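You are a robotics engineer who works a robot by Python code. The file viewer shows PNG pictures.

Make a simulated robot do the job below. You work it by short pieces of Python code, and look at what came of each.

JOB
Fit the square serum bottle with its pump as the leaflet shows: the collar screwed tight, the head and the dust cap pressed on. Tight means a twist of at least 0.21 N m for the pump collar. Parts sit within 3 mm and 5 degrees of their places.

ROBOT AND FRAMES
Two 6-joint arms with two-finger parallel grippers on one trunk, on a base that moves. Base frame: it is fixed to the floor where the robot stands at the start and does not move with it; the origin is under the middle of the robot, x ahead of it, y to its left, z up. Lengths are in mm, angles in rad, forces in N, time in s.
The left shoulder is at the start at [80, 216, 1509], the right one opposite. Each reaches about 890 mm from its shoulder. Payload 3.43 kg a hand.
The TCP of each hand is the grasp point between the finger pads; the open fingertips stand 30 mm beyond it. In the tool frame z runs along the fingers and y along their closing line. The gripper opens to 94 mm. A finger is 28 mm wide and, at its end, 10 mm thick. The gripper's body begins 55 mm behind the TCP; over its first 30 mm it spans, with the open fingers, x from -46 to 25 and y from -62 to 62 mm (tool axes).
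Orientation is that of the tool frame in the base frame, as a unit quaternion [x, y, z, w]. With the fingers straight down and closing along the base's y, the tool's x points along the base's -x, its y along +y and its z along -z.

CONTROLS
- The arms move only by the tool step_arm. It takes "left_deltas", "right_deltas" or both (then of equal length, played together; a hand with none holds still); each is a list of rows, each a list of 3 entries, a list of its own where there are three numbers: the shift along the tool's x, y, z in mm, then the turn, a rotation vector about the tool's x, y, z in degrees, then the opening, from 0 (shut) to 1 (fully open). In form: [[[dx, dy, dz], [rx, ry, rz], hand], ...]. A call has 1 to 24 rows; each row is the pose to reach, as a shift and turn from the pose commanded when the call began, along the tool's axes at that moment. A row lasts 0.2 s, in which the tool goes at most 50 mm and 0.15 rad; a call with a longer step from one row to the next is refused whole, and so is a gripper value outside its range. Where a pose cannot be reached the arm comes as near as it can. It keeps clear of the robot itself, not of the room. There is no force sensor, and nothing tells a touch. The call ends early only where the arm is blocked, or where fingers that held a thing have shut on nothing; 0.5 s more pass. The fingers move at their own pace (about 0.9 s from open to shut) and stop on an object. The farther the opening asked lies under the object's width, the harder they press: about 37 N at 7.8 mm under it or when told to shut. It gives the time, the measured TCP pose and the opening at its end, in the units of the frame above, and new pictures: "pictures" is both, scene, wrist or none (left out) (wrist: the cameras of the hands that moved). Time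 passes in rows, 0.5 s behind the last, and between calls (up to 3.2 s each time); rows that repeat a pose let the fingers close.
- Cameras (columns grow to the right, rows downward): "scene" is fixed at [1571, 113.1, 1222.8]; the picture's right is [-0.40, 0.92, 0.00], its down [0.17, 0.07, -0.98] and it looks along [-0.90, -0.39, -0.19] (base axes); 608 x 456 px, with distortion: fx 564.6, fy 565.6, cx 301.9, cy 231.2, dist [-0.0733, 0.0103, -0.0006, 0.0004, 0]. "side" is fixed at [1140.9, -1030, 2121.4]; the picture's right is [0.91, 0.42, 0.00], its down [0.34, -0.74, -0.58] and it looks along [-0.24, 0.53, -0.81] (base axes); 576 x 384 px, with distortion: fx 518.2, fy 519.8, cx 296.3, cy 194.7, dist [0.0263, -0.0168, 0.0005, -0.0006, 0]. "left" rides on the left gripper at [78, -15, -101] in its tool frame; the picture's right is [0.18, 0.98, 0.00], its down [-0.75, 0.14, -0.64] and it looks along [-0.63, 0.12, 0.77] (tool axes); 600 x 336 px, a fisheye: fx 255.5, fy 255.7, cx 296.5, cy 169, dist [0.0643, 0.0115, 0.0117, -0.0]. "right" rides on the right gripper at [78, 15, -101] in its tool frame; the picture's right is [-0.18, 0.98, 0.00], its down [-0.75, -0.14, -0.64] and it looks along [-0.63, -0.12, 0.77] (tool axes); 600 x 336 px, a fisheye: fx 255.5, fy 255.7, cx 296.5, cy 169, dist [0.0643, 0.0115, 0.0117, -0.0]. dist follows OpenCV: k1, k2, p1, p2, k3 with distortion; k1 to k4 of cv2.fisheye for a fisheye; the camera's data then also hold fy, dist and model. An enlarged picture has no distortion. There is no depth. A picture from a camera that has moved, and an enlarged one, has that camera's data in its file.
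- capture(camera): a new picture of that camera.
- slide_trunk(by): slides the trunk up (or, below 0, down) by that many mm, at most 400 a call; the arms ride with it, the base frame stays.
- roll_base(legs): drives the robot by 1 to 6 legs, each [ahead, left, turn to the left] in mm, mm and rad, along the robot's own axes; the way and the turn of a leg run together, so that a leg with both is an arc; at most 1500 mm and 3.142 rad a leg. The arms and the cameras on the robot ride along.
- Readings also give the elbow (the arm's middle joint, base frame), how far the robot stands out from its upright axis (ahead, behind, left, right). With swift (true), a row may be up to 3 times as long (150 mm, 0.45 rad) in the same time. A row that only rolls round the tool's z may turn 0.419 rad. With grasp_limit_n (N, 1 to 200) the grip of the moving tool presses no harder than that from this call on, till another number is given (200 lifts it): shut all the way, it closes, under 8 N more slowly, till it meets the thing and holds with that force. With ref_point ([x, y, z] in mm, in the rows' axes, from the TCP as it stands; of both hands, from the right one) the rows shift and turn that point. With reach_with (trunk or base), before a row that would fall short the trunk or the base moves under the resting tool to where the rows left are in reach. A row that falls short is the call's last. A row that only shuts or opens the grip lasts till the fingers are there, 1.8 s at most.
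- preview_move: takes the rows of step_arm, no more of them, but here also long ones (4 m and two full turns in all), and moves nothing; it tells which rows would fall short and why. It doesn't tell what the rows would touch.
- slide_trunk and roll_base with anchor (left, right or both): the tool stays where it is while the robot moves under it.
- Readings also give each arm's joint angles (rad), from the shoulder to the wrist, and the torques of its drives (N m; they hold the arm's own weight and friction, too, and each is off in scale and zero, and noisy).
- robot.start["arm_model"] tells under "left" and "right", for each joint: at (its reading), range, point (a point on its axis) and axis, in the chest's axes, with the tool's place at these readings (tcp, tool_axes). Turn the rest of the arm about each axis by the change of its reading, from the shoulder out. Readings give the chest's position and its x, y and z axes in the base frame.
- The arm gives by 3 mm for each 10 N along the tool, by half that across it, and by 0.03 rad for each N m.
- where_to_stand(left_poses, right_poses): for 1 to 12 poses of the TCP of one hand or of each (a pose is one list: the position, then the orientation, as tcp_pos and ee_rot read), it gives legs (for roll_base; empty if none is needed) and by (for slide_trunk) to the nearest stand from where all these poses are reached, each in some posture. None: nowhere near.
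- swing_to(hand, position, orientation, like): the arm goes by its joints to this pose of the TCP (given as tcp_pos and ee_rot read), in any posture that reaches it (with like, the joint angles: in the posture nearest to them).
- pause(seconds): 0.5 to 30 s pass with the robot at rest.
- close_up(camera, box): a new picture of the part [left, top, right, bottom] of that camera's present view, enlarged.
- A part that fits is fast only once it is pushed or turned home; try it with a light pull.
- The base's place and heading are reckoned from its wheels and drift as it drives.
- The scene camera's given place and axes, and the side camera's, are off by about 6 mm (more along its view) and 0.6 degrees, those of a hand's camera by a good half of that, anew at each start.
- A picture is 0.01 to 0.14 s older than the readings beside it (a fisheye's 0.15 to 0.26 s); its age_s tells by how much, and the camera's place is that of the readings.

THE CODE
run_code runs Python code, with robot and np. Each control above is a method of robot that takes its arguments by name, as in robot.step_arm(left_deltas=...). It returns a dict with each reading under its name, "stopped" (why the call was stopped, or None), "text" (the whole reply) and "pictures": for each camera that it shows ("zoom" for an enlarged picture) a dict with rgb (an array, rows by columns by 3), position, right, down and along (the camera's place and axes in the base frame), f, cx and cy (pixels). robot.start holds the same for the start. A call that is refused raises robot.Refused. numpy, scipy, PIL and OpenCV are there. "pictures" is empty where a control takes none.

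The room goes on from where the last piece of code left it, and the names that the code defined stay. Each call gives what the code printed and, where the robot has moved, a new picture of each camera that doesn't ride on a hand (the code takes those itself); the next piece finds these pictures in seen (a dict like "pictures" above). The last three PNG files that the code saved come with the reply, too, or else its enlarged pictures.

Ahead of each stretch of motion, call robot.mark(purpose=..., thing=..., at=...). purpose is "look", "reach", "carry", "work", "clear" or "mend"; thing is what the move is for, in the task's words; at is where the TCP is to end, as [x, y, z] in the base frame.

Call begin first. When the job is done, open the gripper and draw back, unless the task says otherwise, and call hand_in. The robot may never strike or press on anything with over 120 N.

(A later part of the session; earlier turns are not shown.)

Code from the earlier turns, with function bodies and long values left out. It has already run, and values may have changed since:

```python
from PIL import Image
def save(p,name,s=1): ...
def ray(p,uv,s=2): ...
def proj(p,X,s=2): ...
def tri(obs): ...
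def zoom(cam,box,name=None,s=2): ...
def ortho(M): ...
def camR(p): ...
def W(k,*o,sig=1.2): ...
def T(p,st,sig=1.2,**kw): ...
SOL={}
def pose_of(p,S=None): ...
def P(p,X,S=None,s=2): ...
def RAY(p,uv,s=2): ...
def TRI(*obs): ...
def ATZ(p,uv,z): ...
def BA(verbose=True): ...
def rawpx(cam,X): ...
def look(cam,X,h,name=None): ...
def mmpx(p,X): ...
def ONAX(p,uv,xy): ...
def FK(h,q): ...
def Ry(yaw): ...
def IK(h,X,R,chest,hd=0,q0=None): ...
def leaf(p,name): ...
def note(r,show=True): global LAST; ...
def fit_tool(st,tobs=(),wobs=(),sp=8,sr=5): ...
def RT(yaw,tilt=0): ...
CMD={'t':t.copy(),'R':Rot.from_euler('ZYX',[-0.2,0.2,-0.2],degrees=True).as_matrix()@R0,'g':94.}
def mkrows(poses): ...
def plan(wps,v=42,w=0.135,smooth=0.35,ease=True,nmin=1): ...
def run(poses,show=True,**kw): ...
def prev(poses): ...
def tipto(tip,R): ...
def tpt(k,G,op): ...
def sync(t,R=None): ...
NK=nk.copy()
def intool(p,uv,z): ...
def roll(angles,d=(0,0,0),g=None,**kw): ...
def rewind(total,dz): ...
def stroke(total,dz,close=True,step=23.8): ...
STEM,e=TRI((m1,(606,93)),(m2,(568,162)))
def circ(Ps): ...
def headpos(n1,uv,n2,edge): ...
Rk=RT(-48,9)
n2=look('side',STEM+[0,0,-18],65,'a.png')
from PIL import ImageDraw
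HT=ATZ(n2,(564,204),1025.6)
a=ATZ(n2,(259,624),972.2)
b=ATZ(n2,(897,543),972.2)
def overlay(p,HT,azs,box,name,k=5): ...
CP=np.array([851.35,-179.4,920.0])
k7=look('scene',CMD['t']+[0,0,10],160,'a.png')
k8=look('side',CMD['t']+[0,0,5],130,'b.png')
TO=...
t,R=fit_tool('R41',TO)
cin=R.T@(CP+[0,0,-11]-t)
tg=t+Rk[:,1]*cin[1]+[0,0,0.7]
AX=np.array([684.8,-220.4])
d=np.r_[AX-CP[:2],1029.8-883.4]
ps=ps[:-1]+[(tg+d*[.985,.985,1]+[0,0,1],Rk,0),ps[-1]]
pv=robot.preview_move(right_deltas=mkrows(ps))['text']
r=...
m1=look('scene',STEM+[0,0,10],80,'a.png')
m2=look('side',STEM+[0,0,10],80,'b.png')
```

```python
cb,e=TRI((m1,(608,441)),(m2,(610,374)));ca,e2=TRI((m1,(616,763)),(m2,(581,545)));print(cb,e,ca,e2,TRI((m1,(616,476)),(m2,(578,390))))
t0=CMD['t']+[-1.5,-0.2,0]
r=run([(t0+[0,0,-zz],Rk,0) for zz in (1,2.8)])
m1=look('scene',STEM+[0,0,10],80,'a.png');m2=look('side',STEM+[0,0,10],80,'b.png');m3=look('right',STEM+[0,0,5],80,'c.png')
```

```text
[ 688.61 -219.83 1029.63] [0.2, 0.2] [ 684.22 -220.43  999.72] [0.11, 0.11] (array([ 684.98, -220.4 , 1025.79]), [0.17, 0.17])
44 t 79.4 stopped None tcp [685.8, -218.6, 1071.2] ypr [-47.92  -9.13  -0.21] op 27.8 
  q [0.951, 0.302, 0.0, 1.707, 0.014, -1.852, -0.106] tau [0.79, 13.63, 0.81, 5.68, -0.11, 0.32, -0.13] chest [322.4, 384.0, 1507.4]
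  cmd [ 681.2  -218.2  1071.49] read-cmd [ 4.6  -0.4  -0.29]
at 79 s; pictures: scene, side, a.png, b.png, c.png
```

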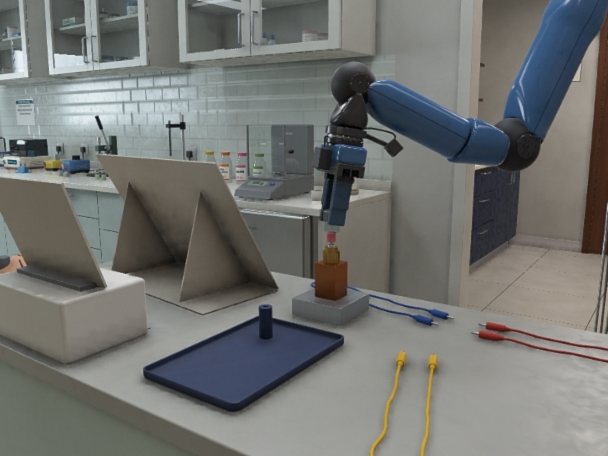

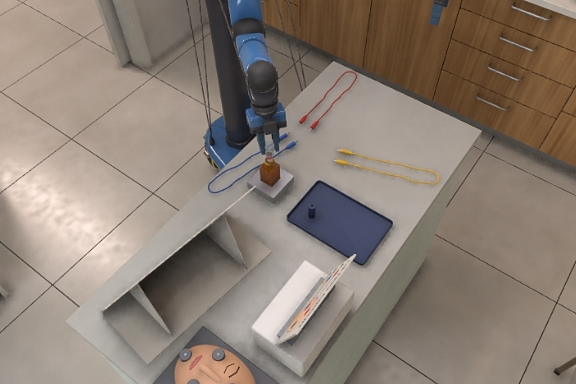

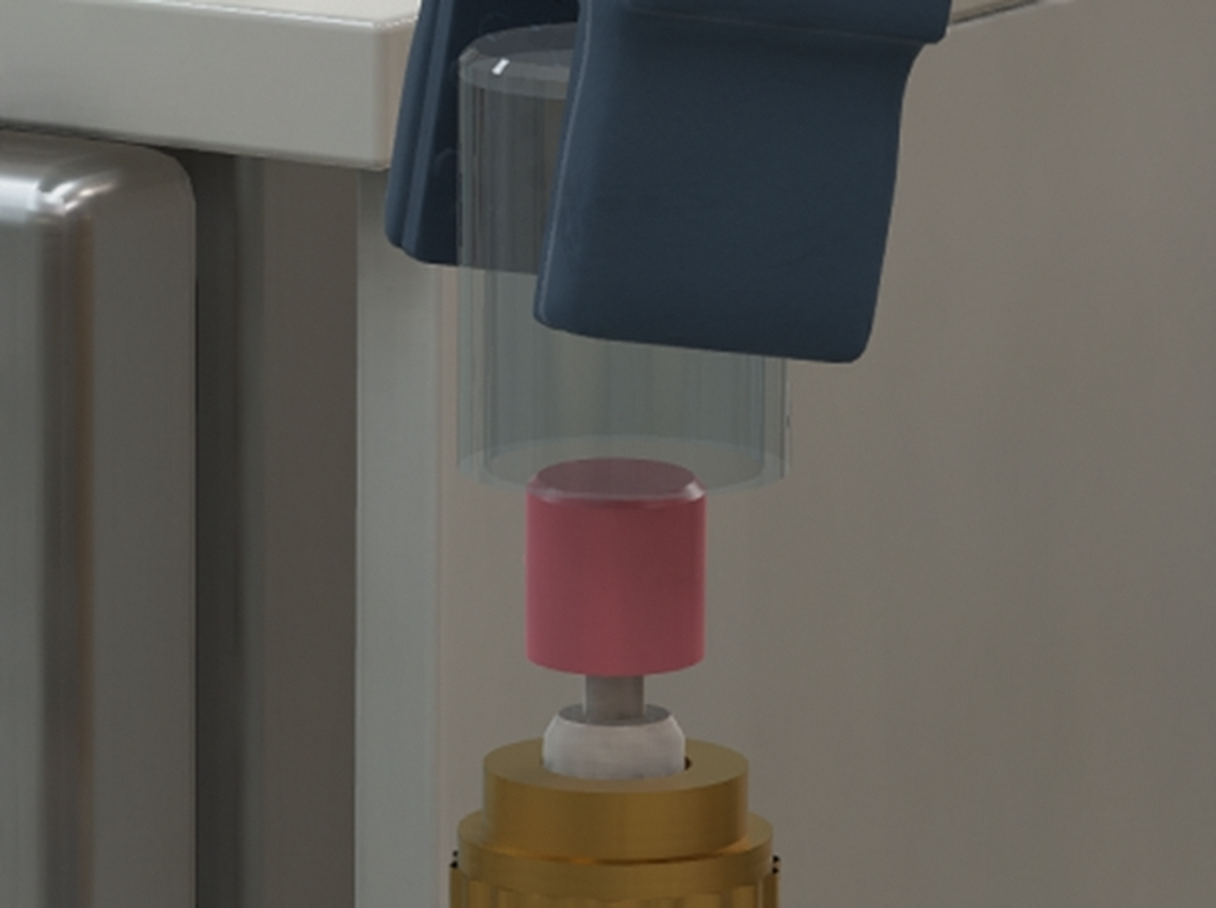

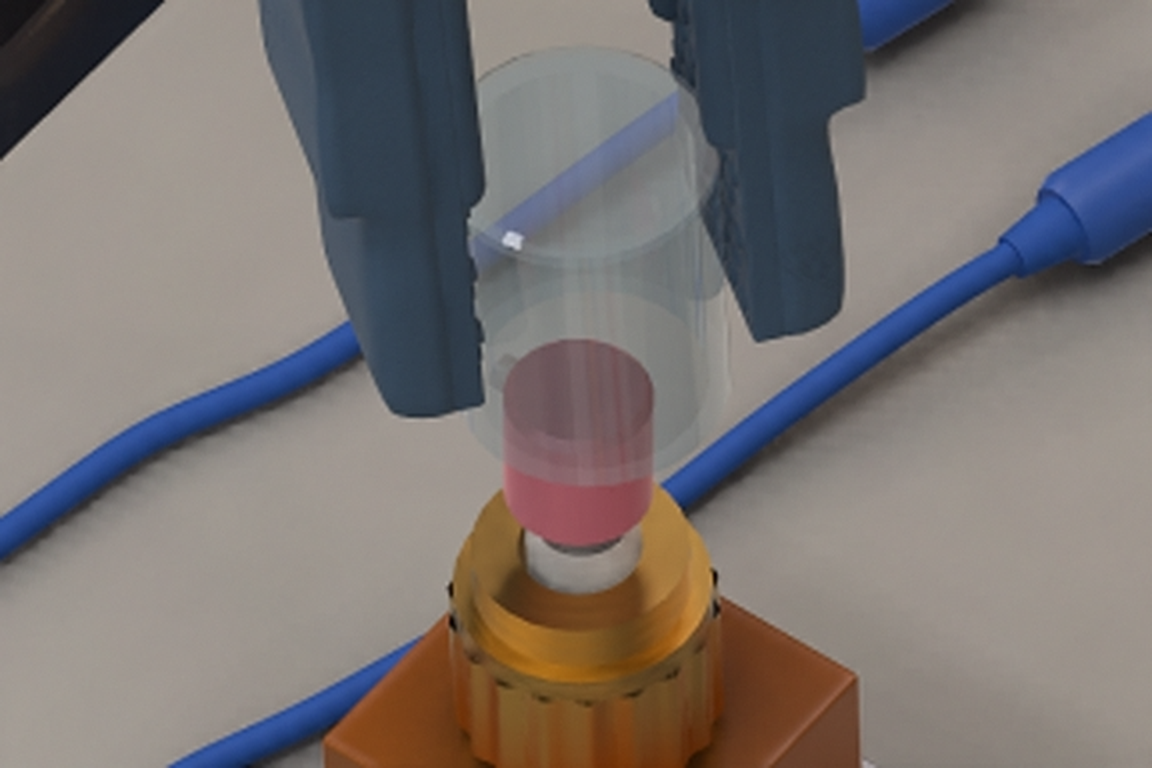

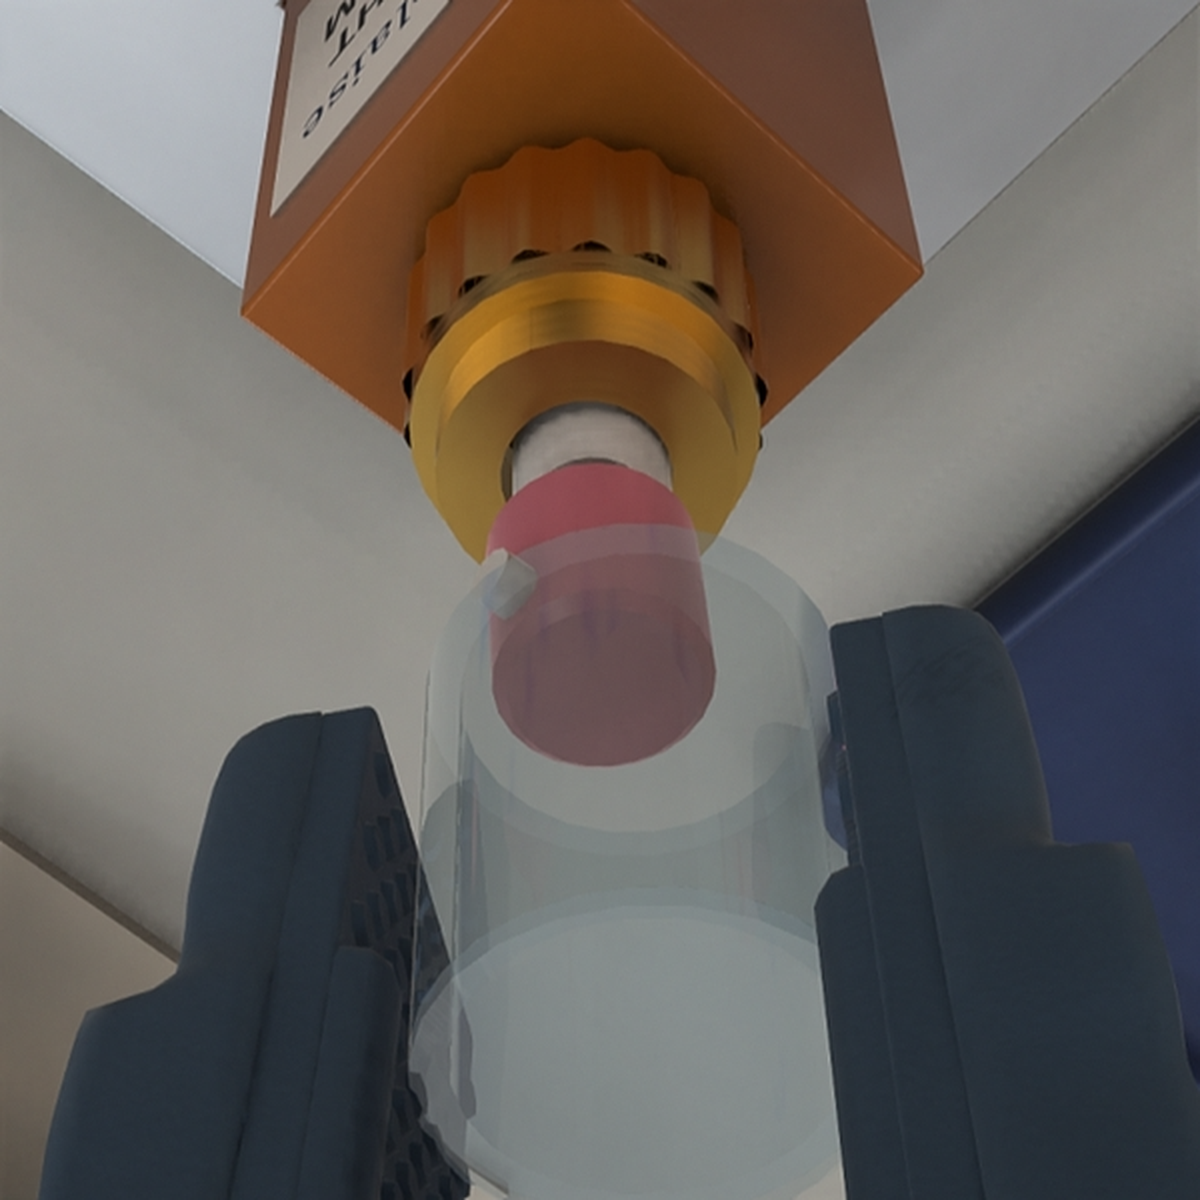

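```python
cb,e=TRI((m1,(624.5,466)),(m2,(599,380)));print(cb,e)
t0=CMD['t']+np.r_[(ca-cb)[:2],0]
r=run([(t0+[0,0,-zz],Rk,0) for zz in (0.5,2.5,9,17,22.5,cb[2]-1002)])
m1=look('scene',STEM+[0,0,-5],80,'a.png');m2=look('side',STEM+[0,0,-5],70,'b.png');m3=look('right',STEM+[0,0,-5],80,'c.png')
```

```text
[ 686.81 -219.03 1027.05] [0.3, 0.3]
45 t 80.9 stopped None tcp [682.2, -220.1, 1046.8] ypr [-47.92  -9.13  -0.21] op 27.8 
  q [0.958, 0.279, 0.0, 1.66, 0.016, -1.782, -0.113] tau [0.58, 13.29, 0.82, 6.08, -0.21, 0.18, -0.11] chest [322.4, 383.9, 1507.4]
  cmd [ 678.61 -219.6  1046.44] read-cmd [ 3.59 -0.5   0.36]
at 81 s; pictures: scene, side, a.png, b.png, c.png
```

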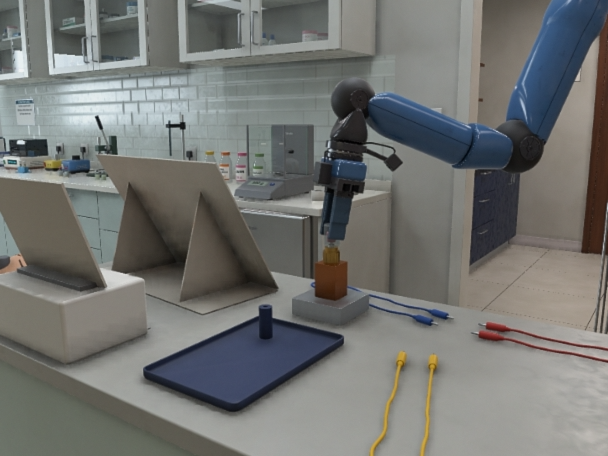

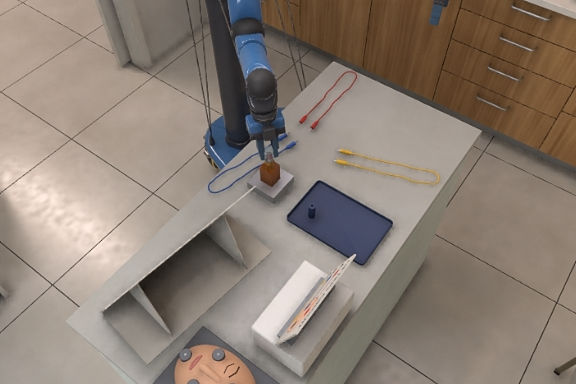

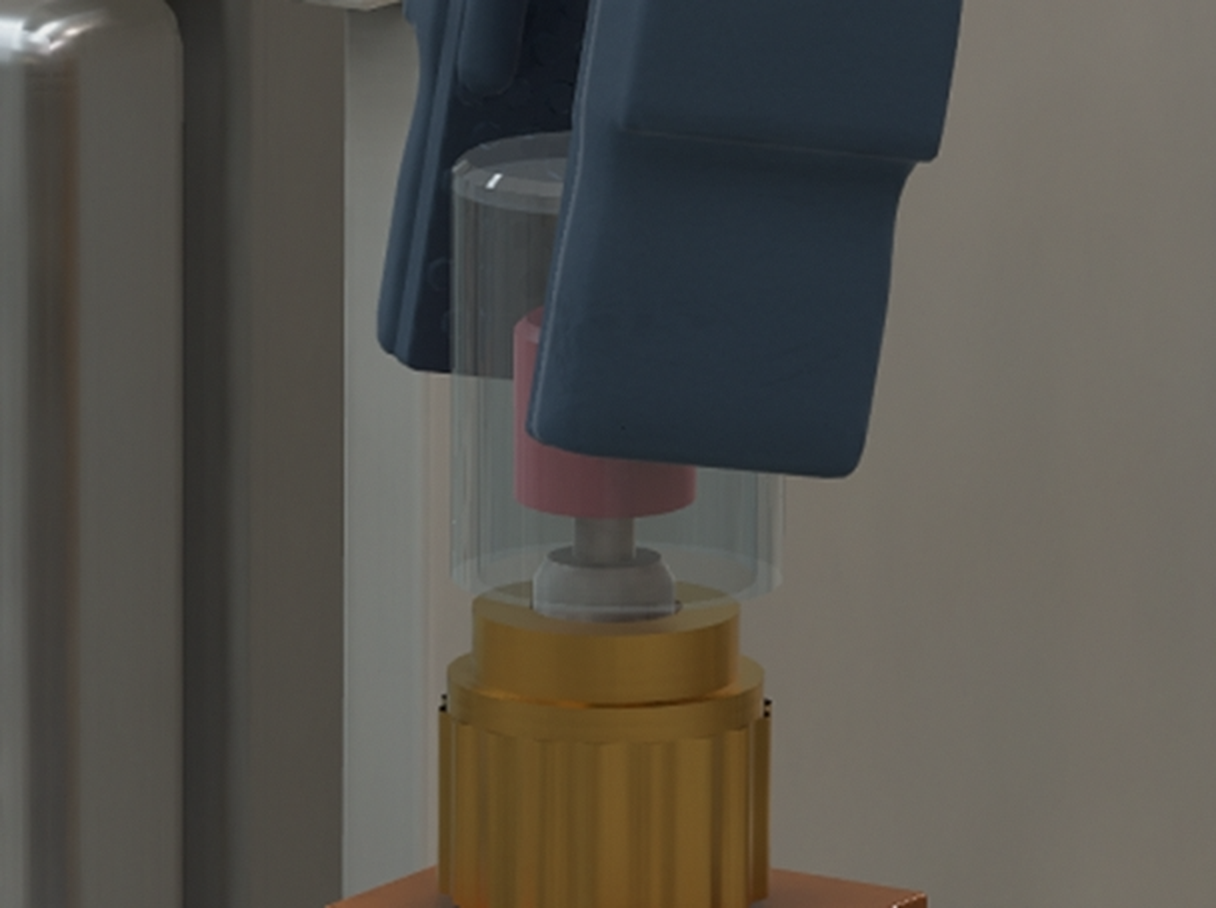

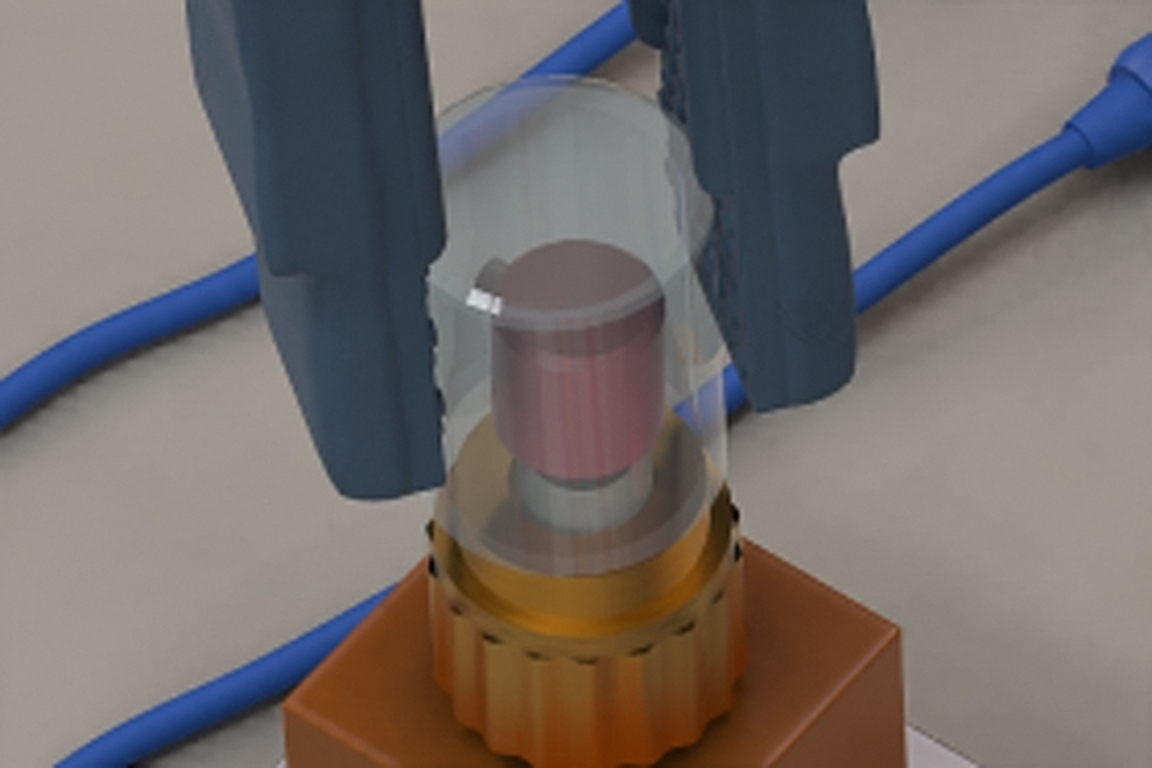

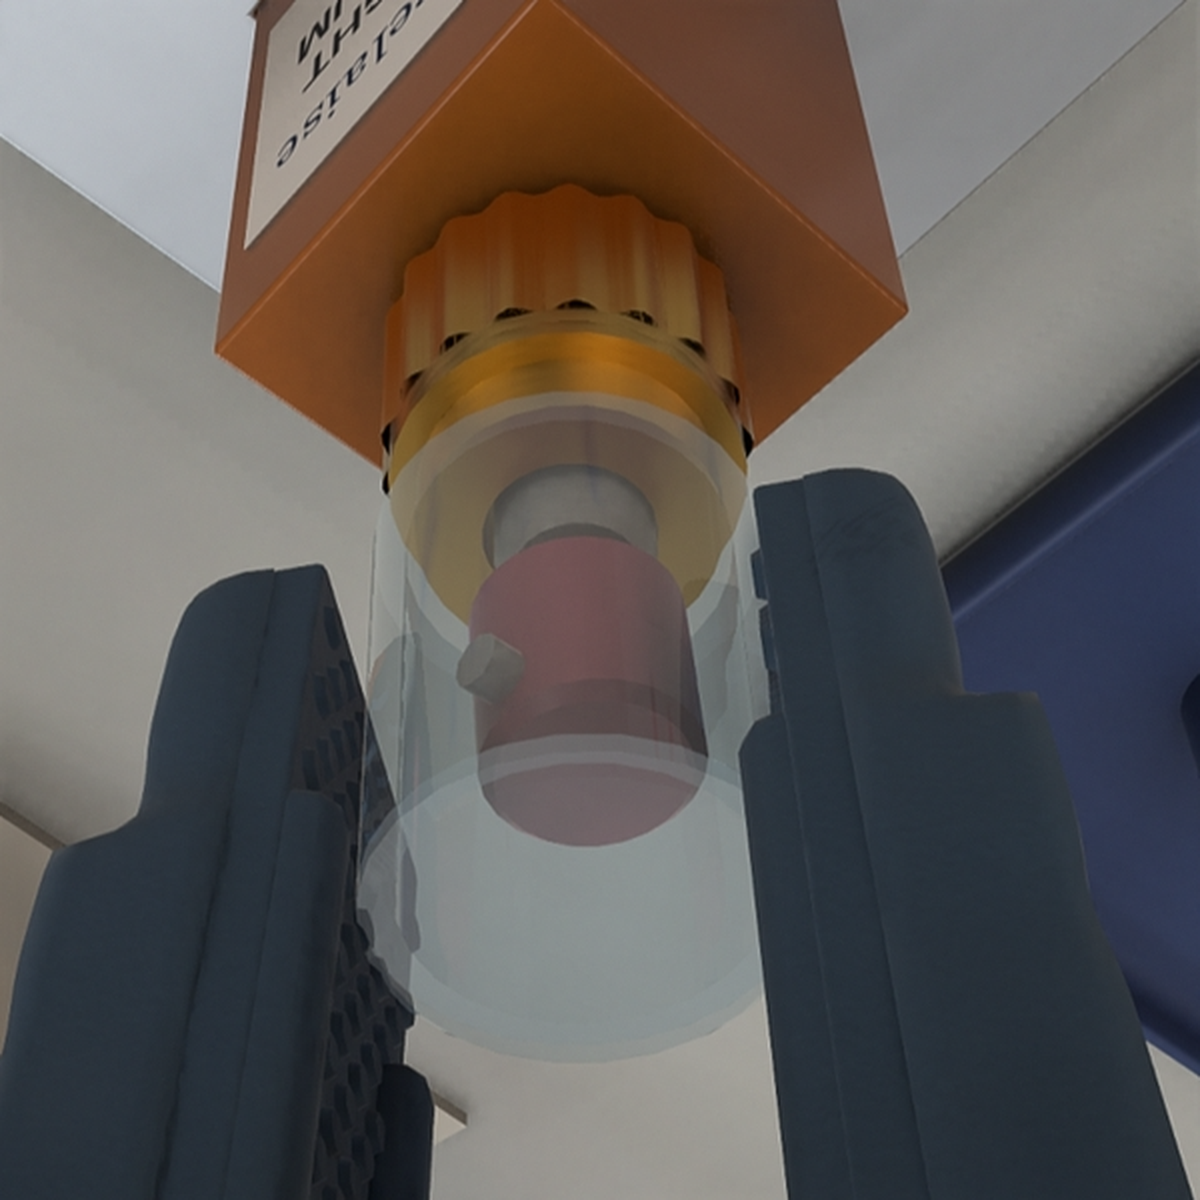

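```python
print(TRI((m1,(616.5,576)),(m2,(582,458))))
robot.mark(purpose='work',thing='dust cap',at=[682,-218.5,1038])
t0=CMD['t']+[0.5,-0.7,0]
r=run([(t0+[0,0,-zz],Rk,0) for zz in (0.8,2.2,5,8)])
m1=look('scene',STEM+[0,0,-5],80,'a.png');m2=look('side',STEM+[0,0,-5],70,'b.png')
```

```text
(array([ 684.12, -219.75, 1002.39]), [0.42, 0.42])
46 t 82.0 stopped None tcp [683.1, -221.2, 1038.9] ypr [-47.92  -9.13  -0.21] op 27.8 
  q [0.96, 0.278, 0.0, 1.639, 0.017, -1.758, -0.115] tau [0.87, 11.74, 0.83, 5.59, -0.41, 0.07, -0.03] chest [322.5, 384.1, 1507.5]
  cmd [ 679.11 -220.3  1038.44] read-cmd [ 3.99 -0.9   0.46]
at 82 s; pictures: scene, side, a.png, b.png
```

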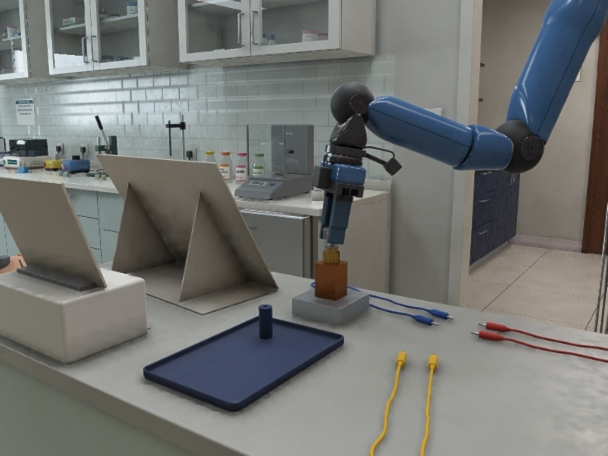

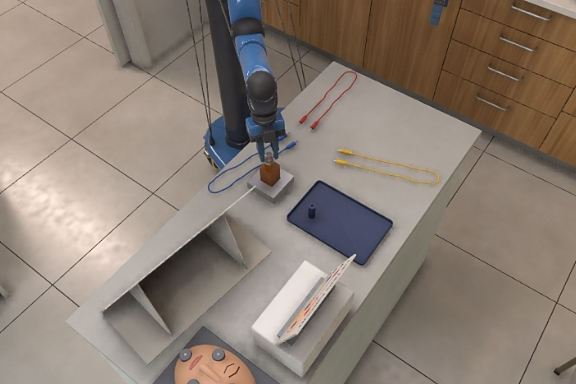

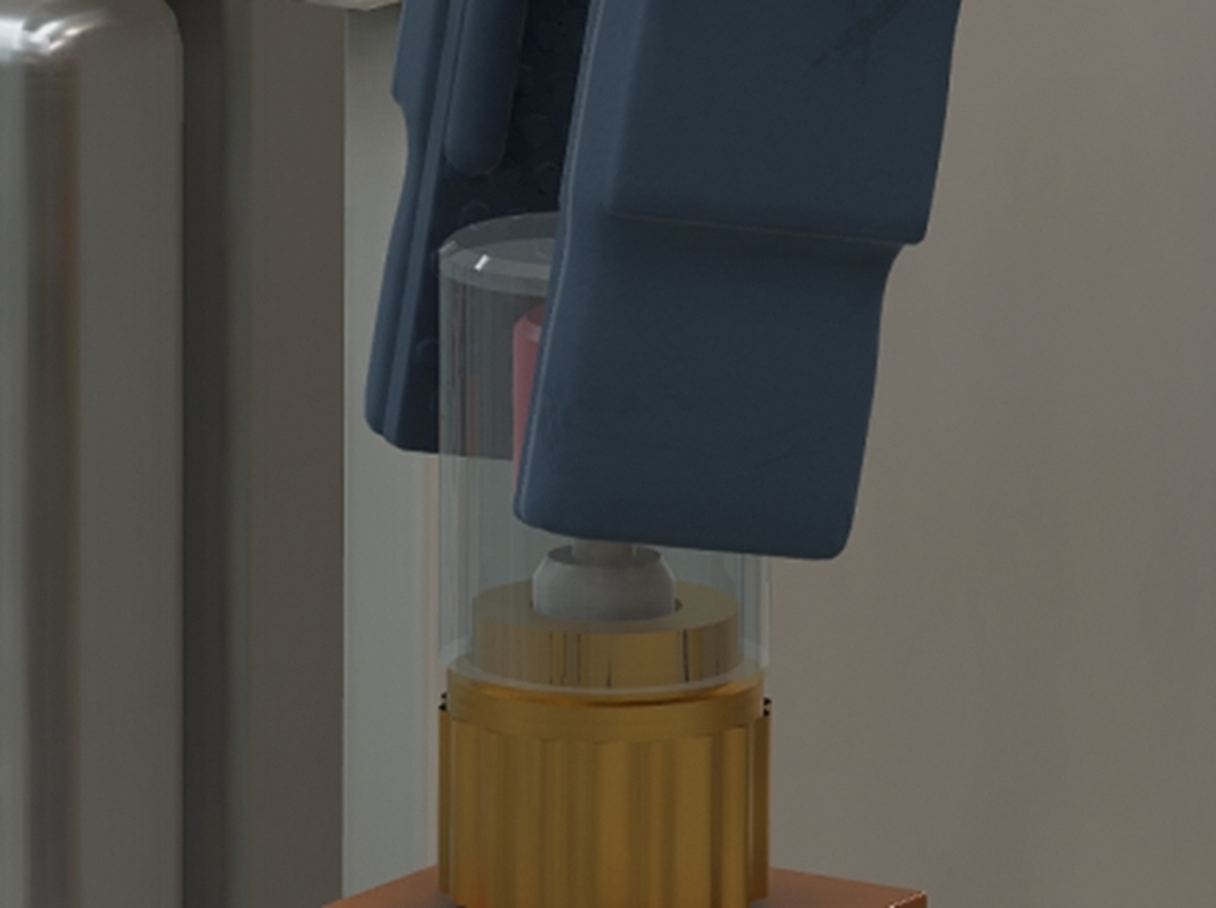

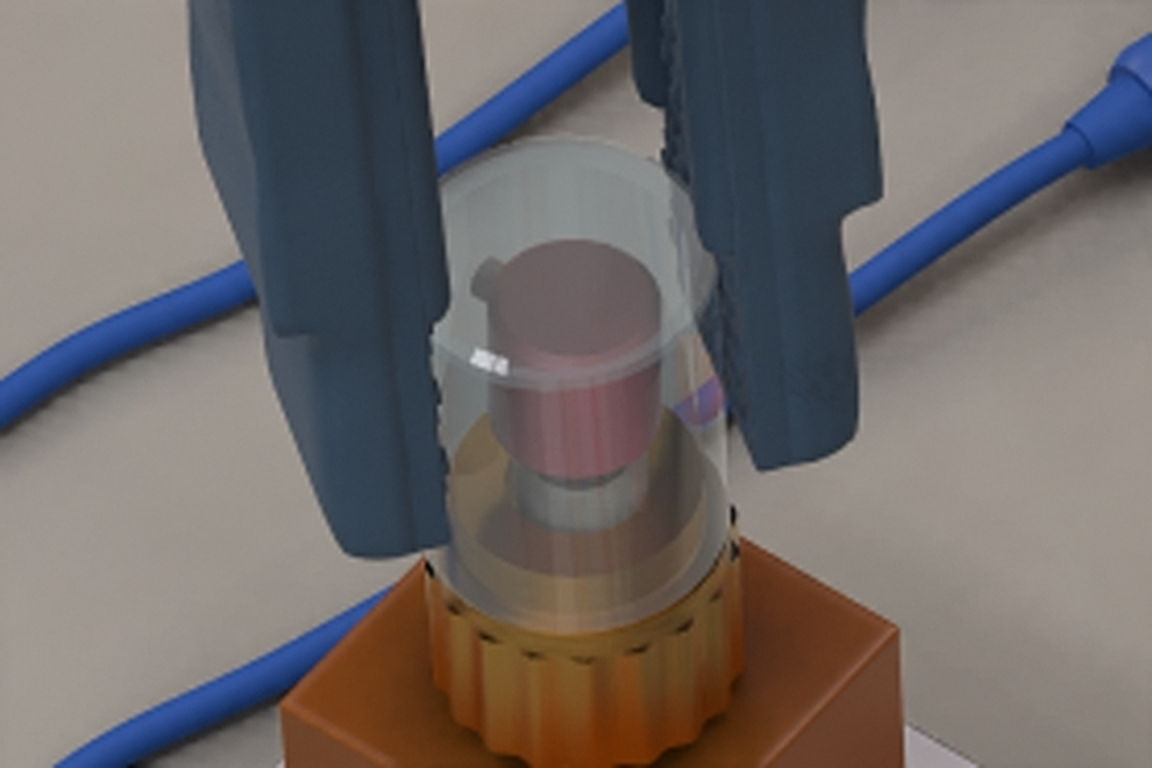

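```python
t0=CMD['t']+[0.2,0.1,0]
r=run([(t0+[0,0,-zz],Rk,0) for zz in (3,6,8.5,10)])
m1=look('scene',STEM+[0,0,-5],80,'a.png');m2=look('side',STEM+[0,0,-5],70,'b.png')
```

```text
47 t 83.0 stopped None tcp [682.4, -219.4, 1038.7] ypr [-47.96  -9.65  -0.23] op 27.8 
  q [0.96, 0.274, 0.0, 1.634, 0.017, -1.74, -0.117] tau [1.5, 3.98, 0.73, 0.03, -0.79, -0.56, -0.05] chest [321.1, 386.8, 1507.9]
  cmd [ 679.31 -220.2  1028.44] read-cmd [ 3.09  0.8  10.26]
at 83 s; pictures: scene, side, a.png, b.png
```

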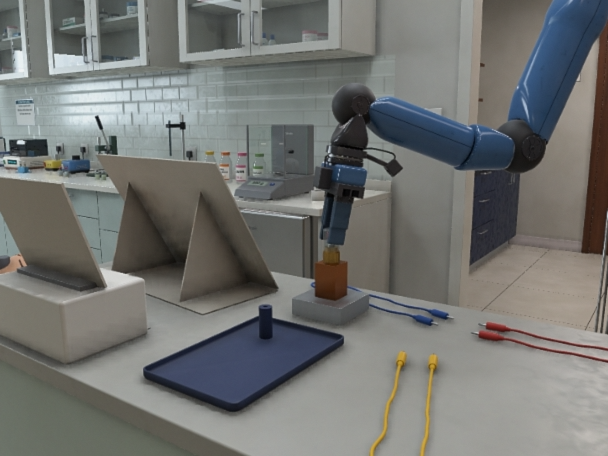

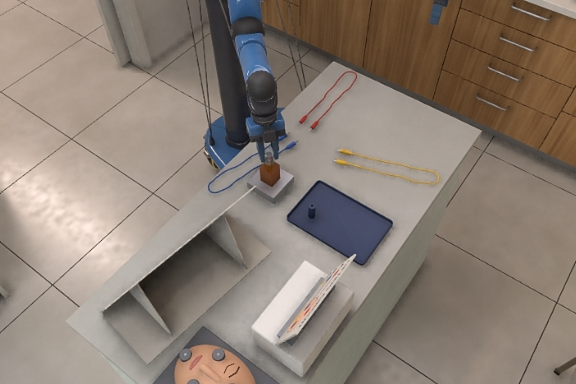

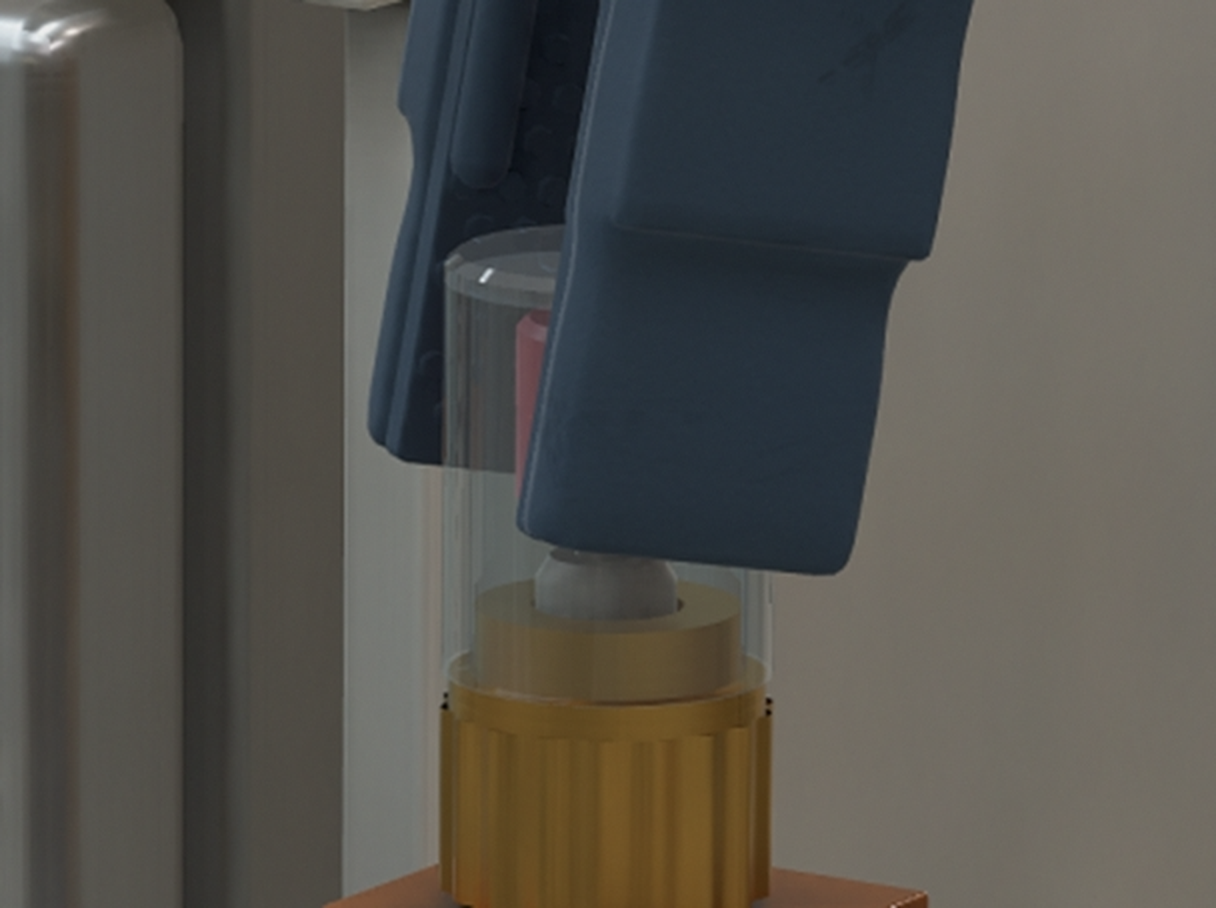

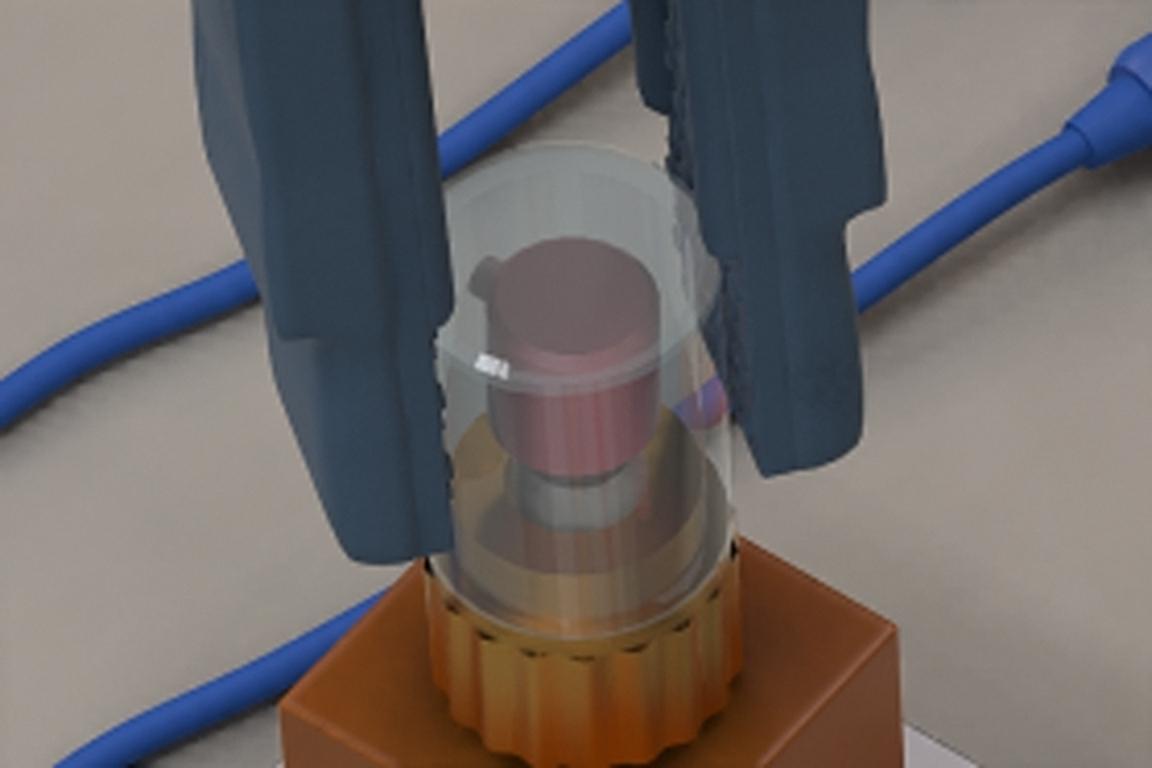

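```python
t0=CMD['t'].copy()
r=run([(t0+[0,0,zz],Rk,0) for zz in (6,10.5,12.5)])
m1=look('scene',STEM+[0,0,-5],80,'a.png')
```

```text
48 t 84.0 stopped None tcp [682.2, -221.0, 1038.8] ypr [-47.92  -9.03  -0.26] op 27.8 
  q [0.958, 0.276, 0.0, 1.641, 0.016, -1.761, -0.113] tau [0.88, 14.14, 0.95, 6.77, -0.12, 0.22, -0.17] chest [322.9, 384.7, 1507.7]
  cmd [ 679.31 -220.2  1040.94] read-cmd [ 2.89 -0.8  -2.14]
at 84 s; pictures: scene, side, a.png
```

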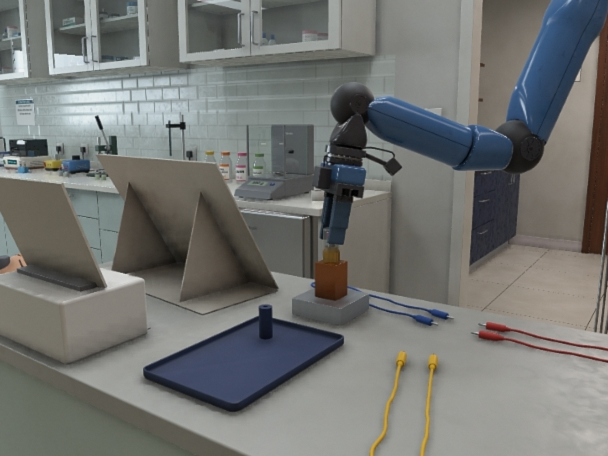

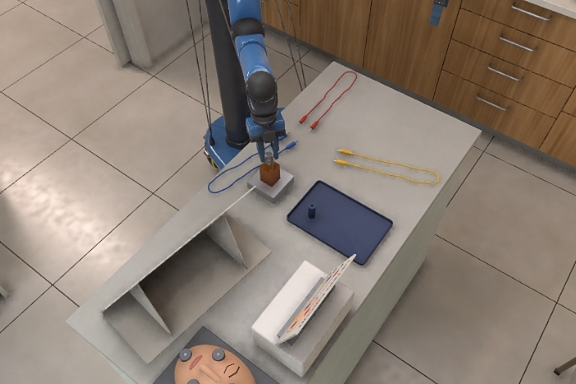

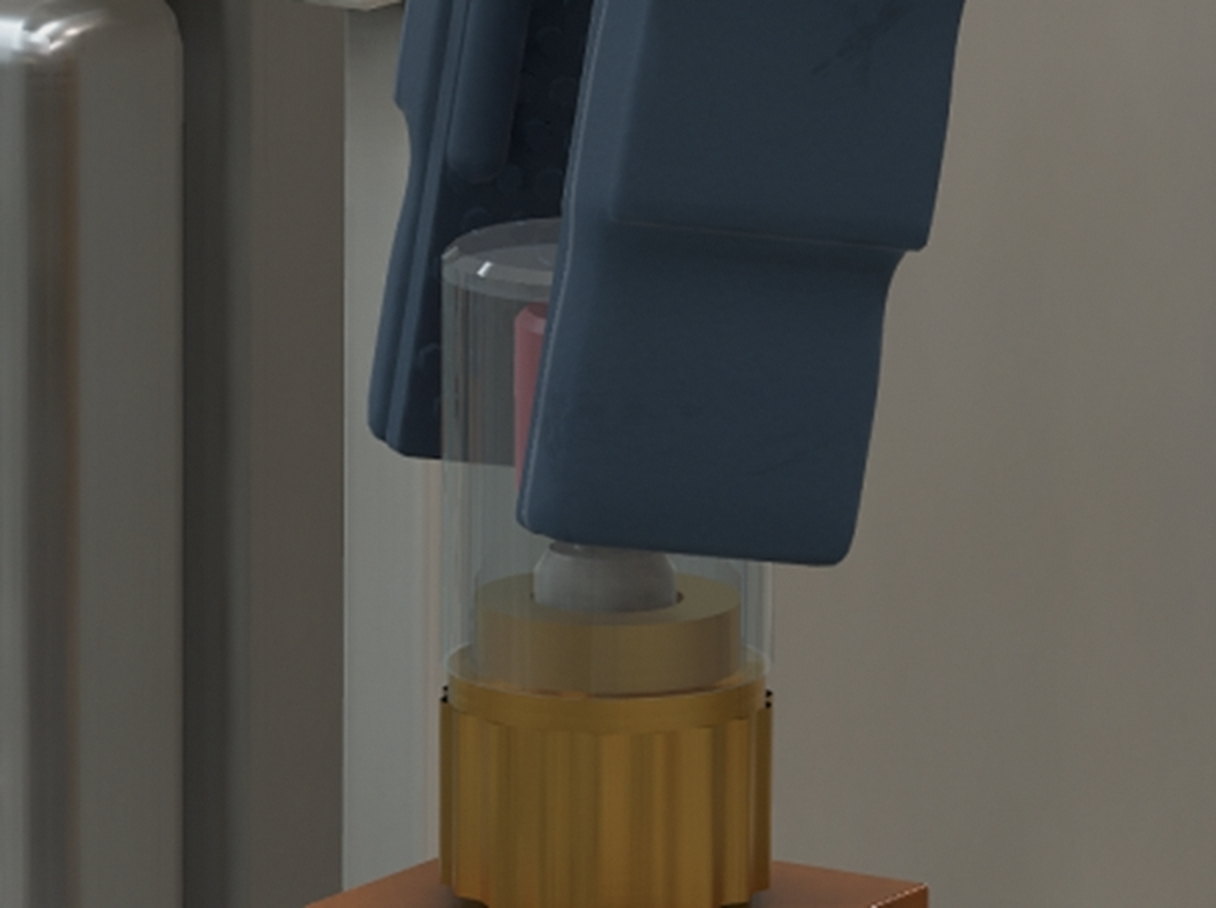

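```python
t0=CMD['t']+[0,0,-3]
end=np.array([715,-120,1105.])
robot.mark(purpose='clear',thing='dust cap',at=end.tolist())
sv=dict(CMD);CMD.update(t=t0,g=60)
ps=[(t0,Rk,0),(t0,Rk,60)]+plan([(t0+[-3,4,52],RT(-48,11),75),(end,RT(-46,16),94)],v=36,smooth=.25)
CMD.update(sv)
pv=robot.preview_move(right_deltas=mkrows(ps))['text'];print(len(ps),pv,[(p[0]-t0).round(0).tolist() for p in ps])
if 'every row' in pv: r=run(ps)
m1=look('scene',NK+[0,0,-30],170,'a.png');m2=look('side',NK+[0,0,-15],110,'b.png');m3=look('right',NK+[0,0,10],90,'c.png')
```

```text
8 every row is in reach [[0.0, 0.0, 0.0], [0.0, 0.0, 0.0], [-1.0, 1.0, 18.0], [-2.0, 7.0, 49.0], [9.0, 34.0, 57.0], [22.0, 65.0, 62.0], [31.0, 88.0, 65.0], [36.0, 100.0, 67.0]]
49 t 86.3 stopped None tcp [717.6, -120.2, 1103.8] ypr [-45.84 -16.1   -0.31] op 91.6 
  q [0.735, 0.136, 0.0, 2.028, -0.026, -1.883, 0.059] tau [1.0, 10.73, 1.19, 5.46, -0.12, 0.38, -0.13] chest [322.7, 385.2, 1507.8]
  cmd [ 715. -120. 1105.] read-cmd [ 2.6 -0.2 -1.2]
at 86 s; pictures: scene, side, a.png, b.png, c.png
```

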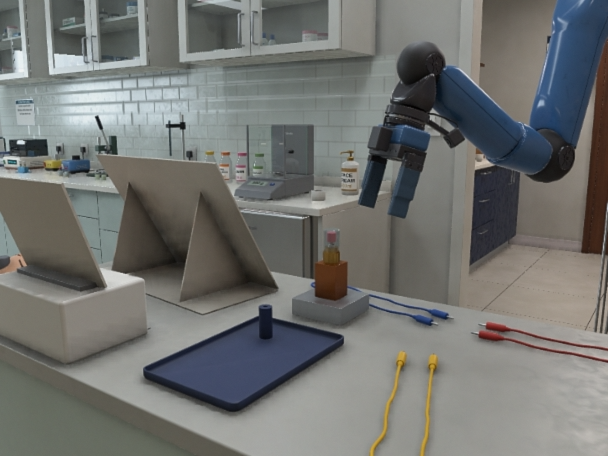

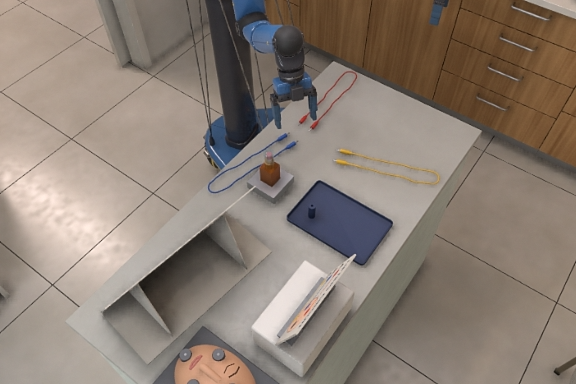

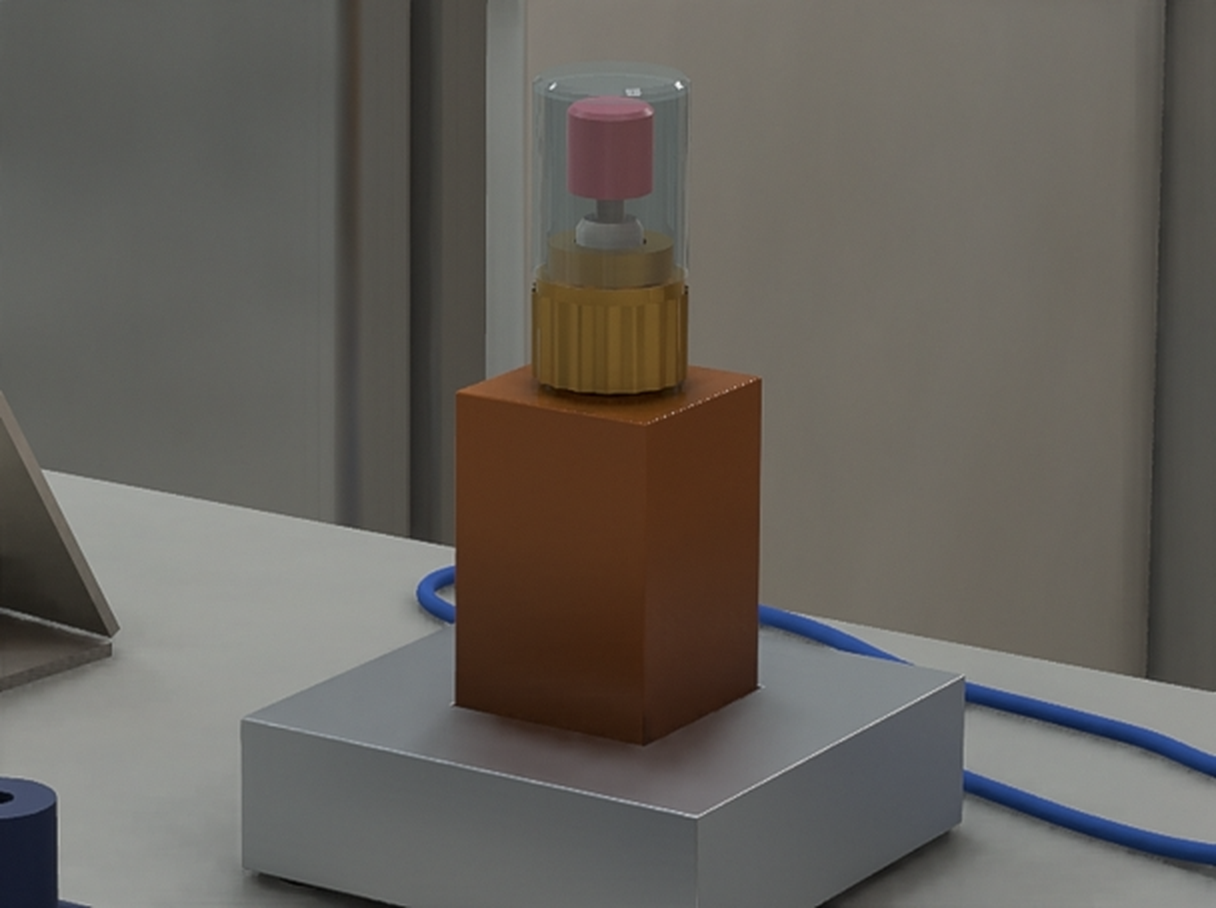

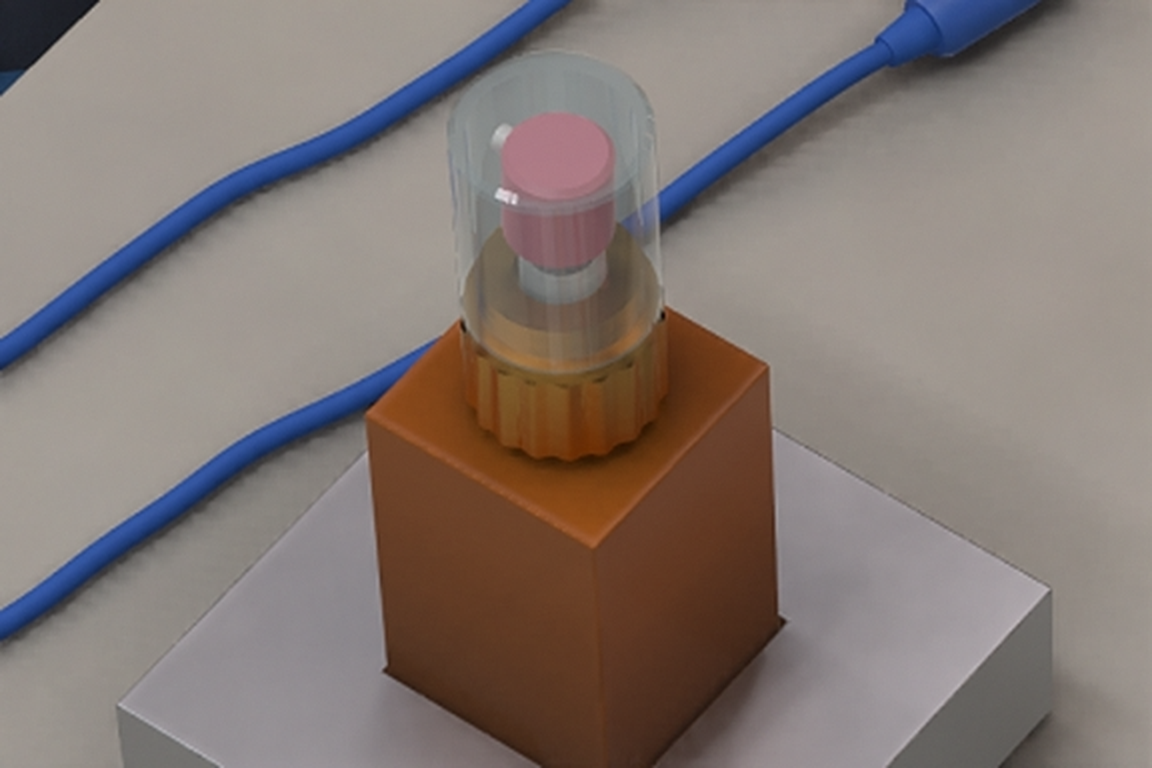

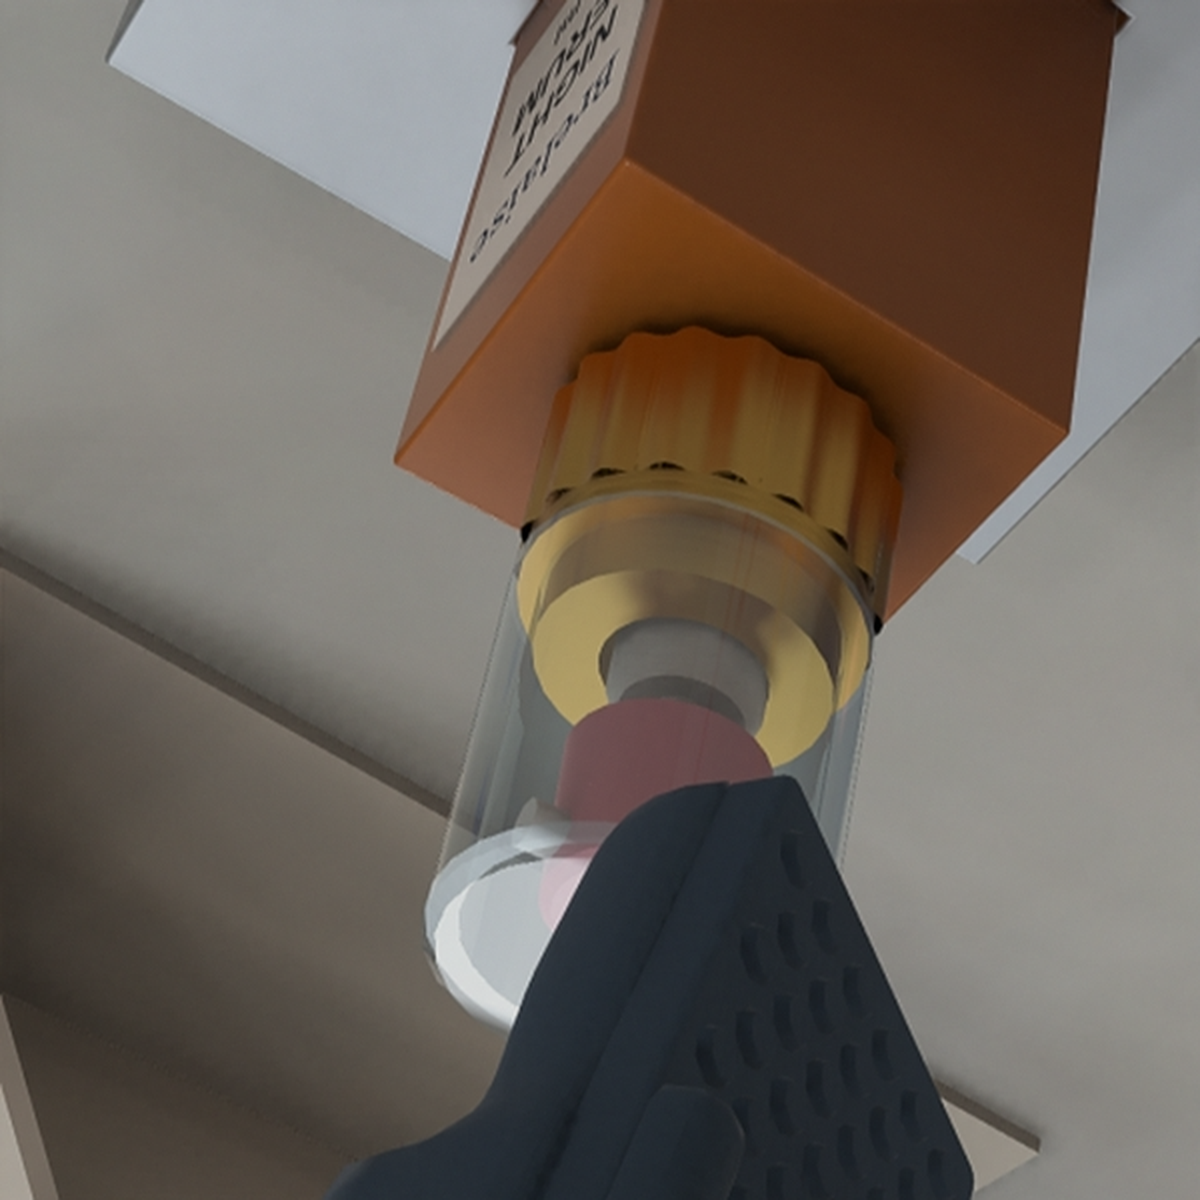

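```python
HT,_=TRI((m1,(611,105)),(m2,(557,152)))
print('head top',HT,'cap top',TRI((m1,(611,77)),(m2,(553,126)))[0],'collar top',ONAX(m1,(610,240),NK))
a=ATZ(m2,(366,415),972.2);b=ATZ(m2,(769,364),972.2);print('label az',np.degrees(np.arctan2(*(a-b)[1::-1]))%360-45)
print('nest',TRI((m1,(698,819)),(m2,(1051,589)))[0],SOL['w']['n_fl'])
overlay(m2,HT,(164,169,174),(470,95,640,215),'a.png',k=6)
```

```text
head top [ 684.87 -220.35 1025.79] cap top [ 684.52 -220.42 1031.09] collar top [ 684.46 -220.33 1000.19]
label az 169.16142642547163
nest [ 742.88 -180.9   911.13] [ 742.57  -180.975  911.425]
at 86 s; pictures: a.png
```

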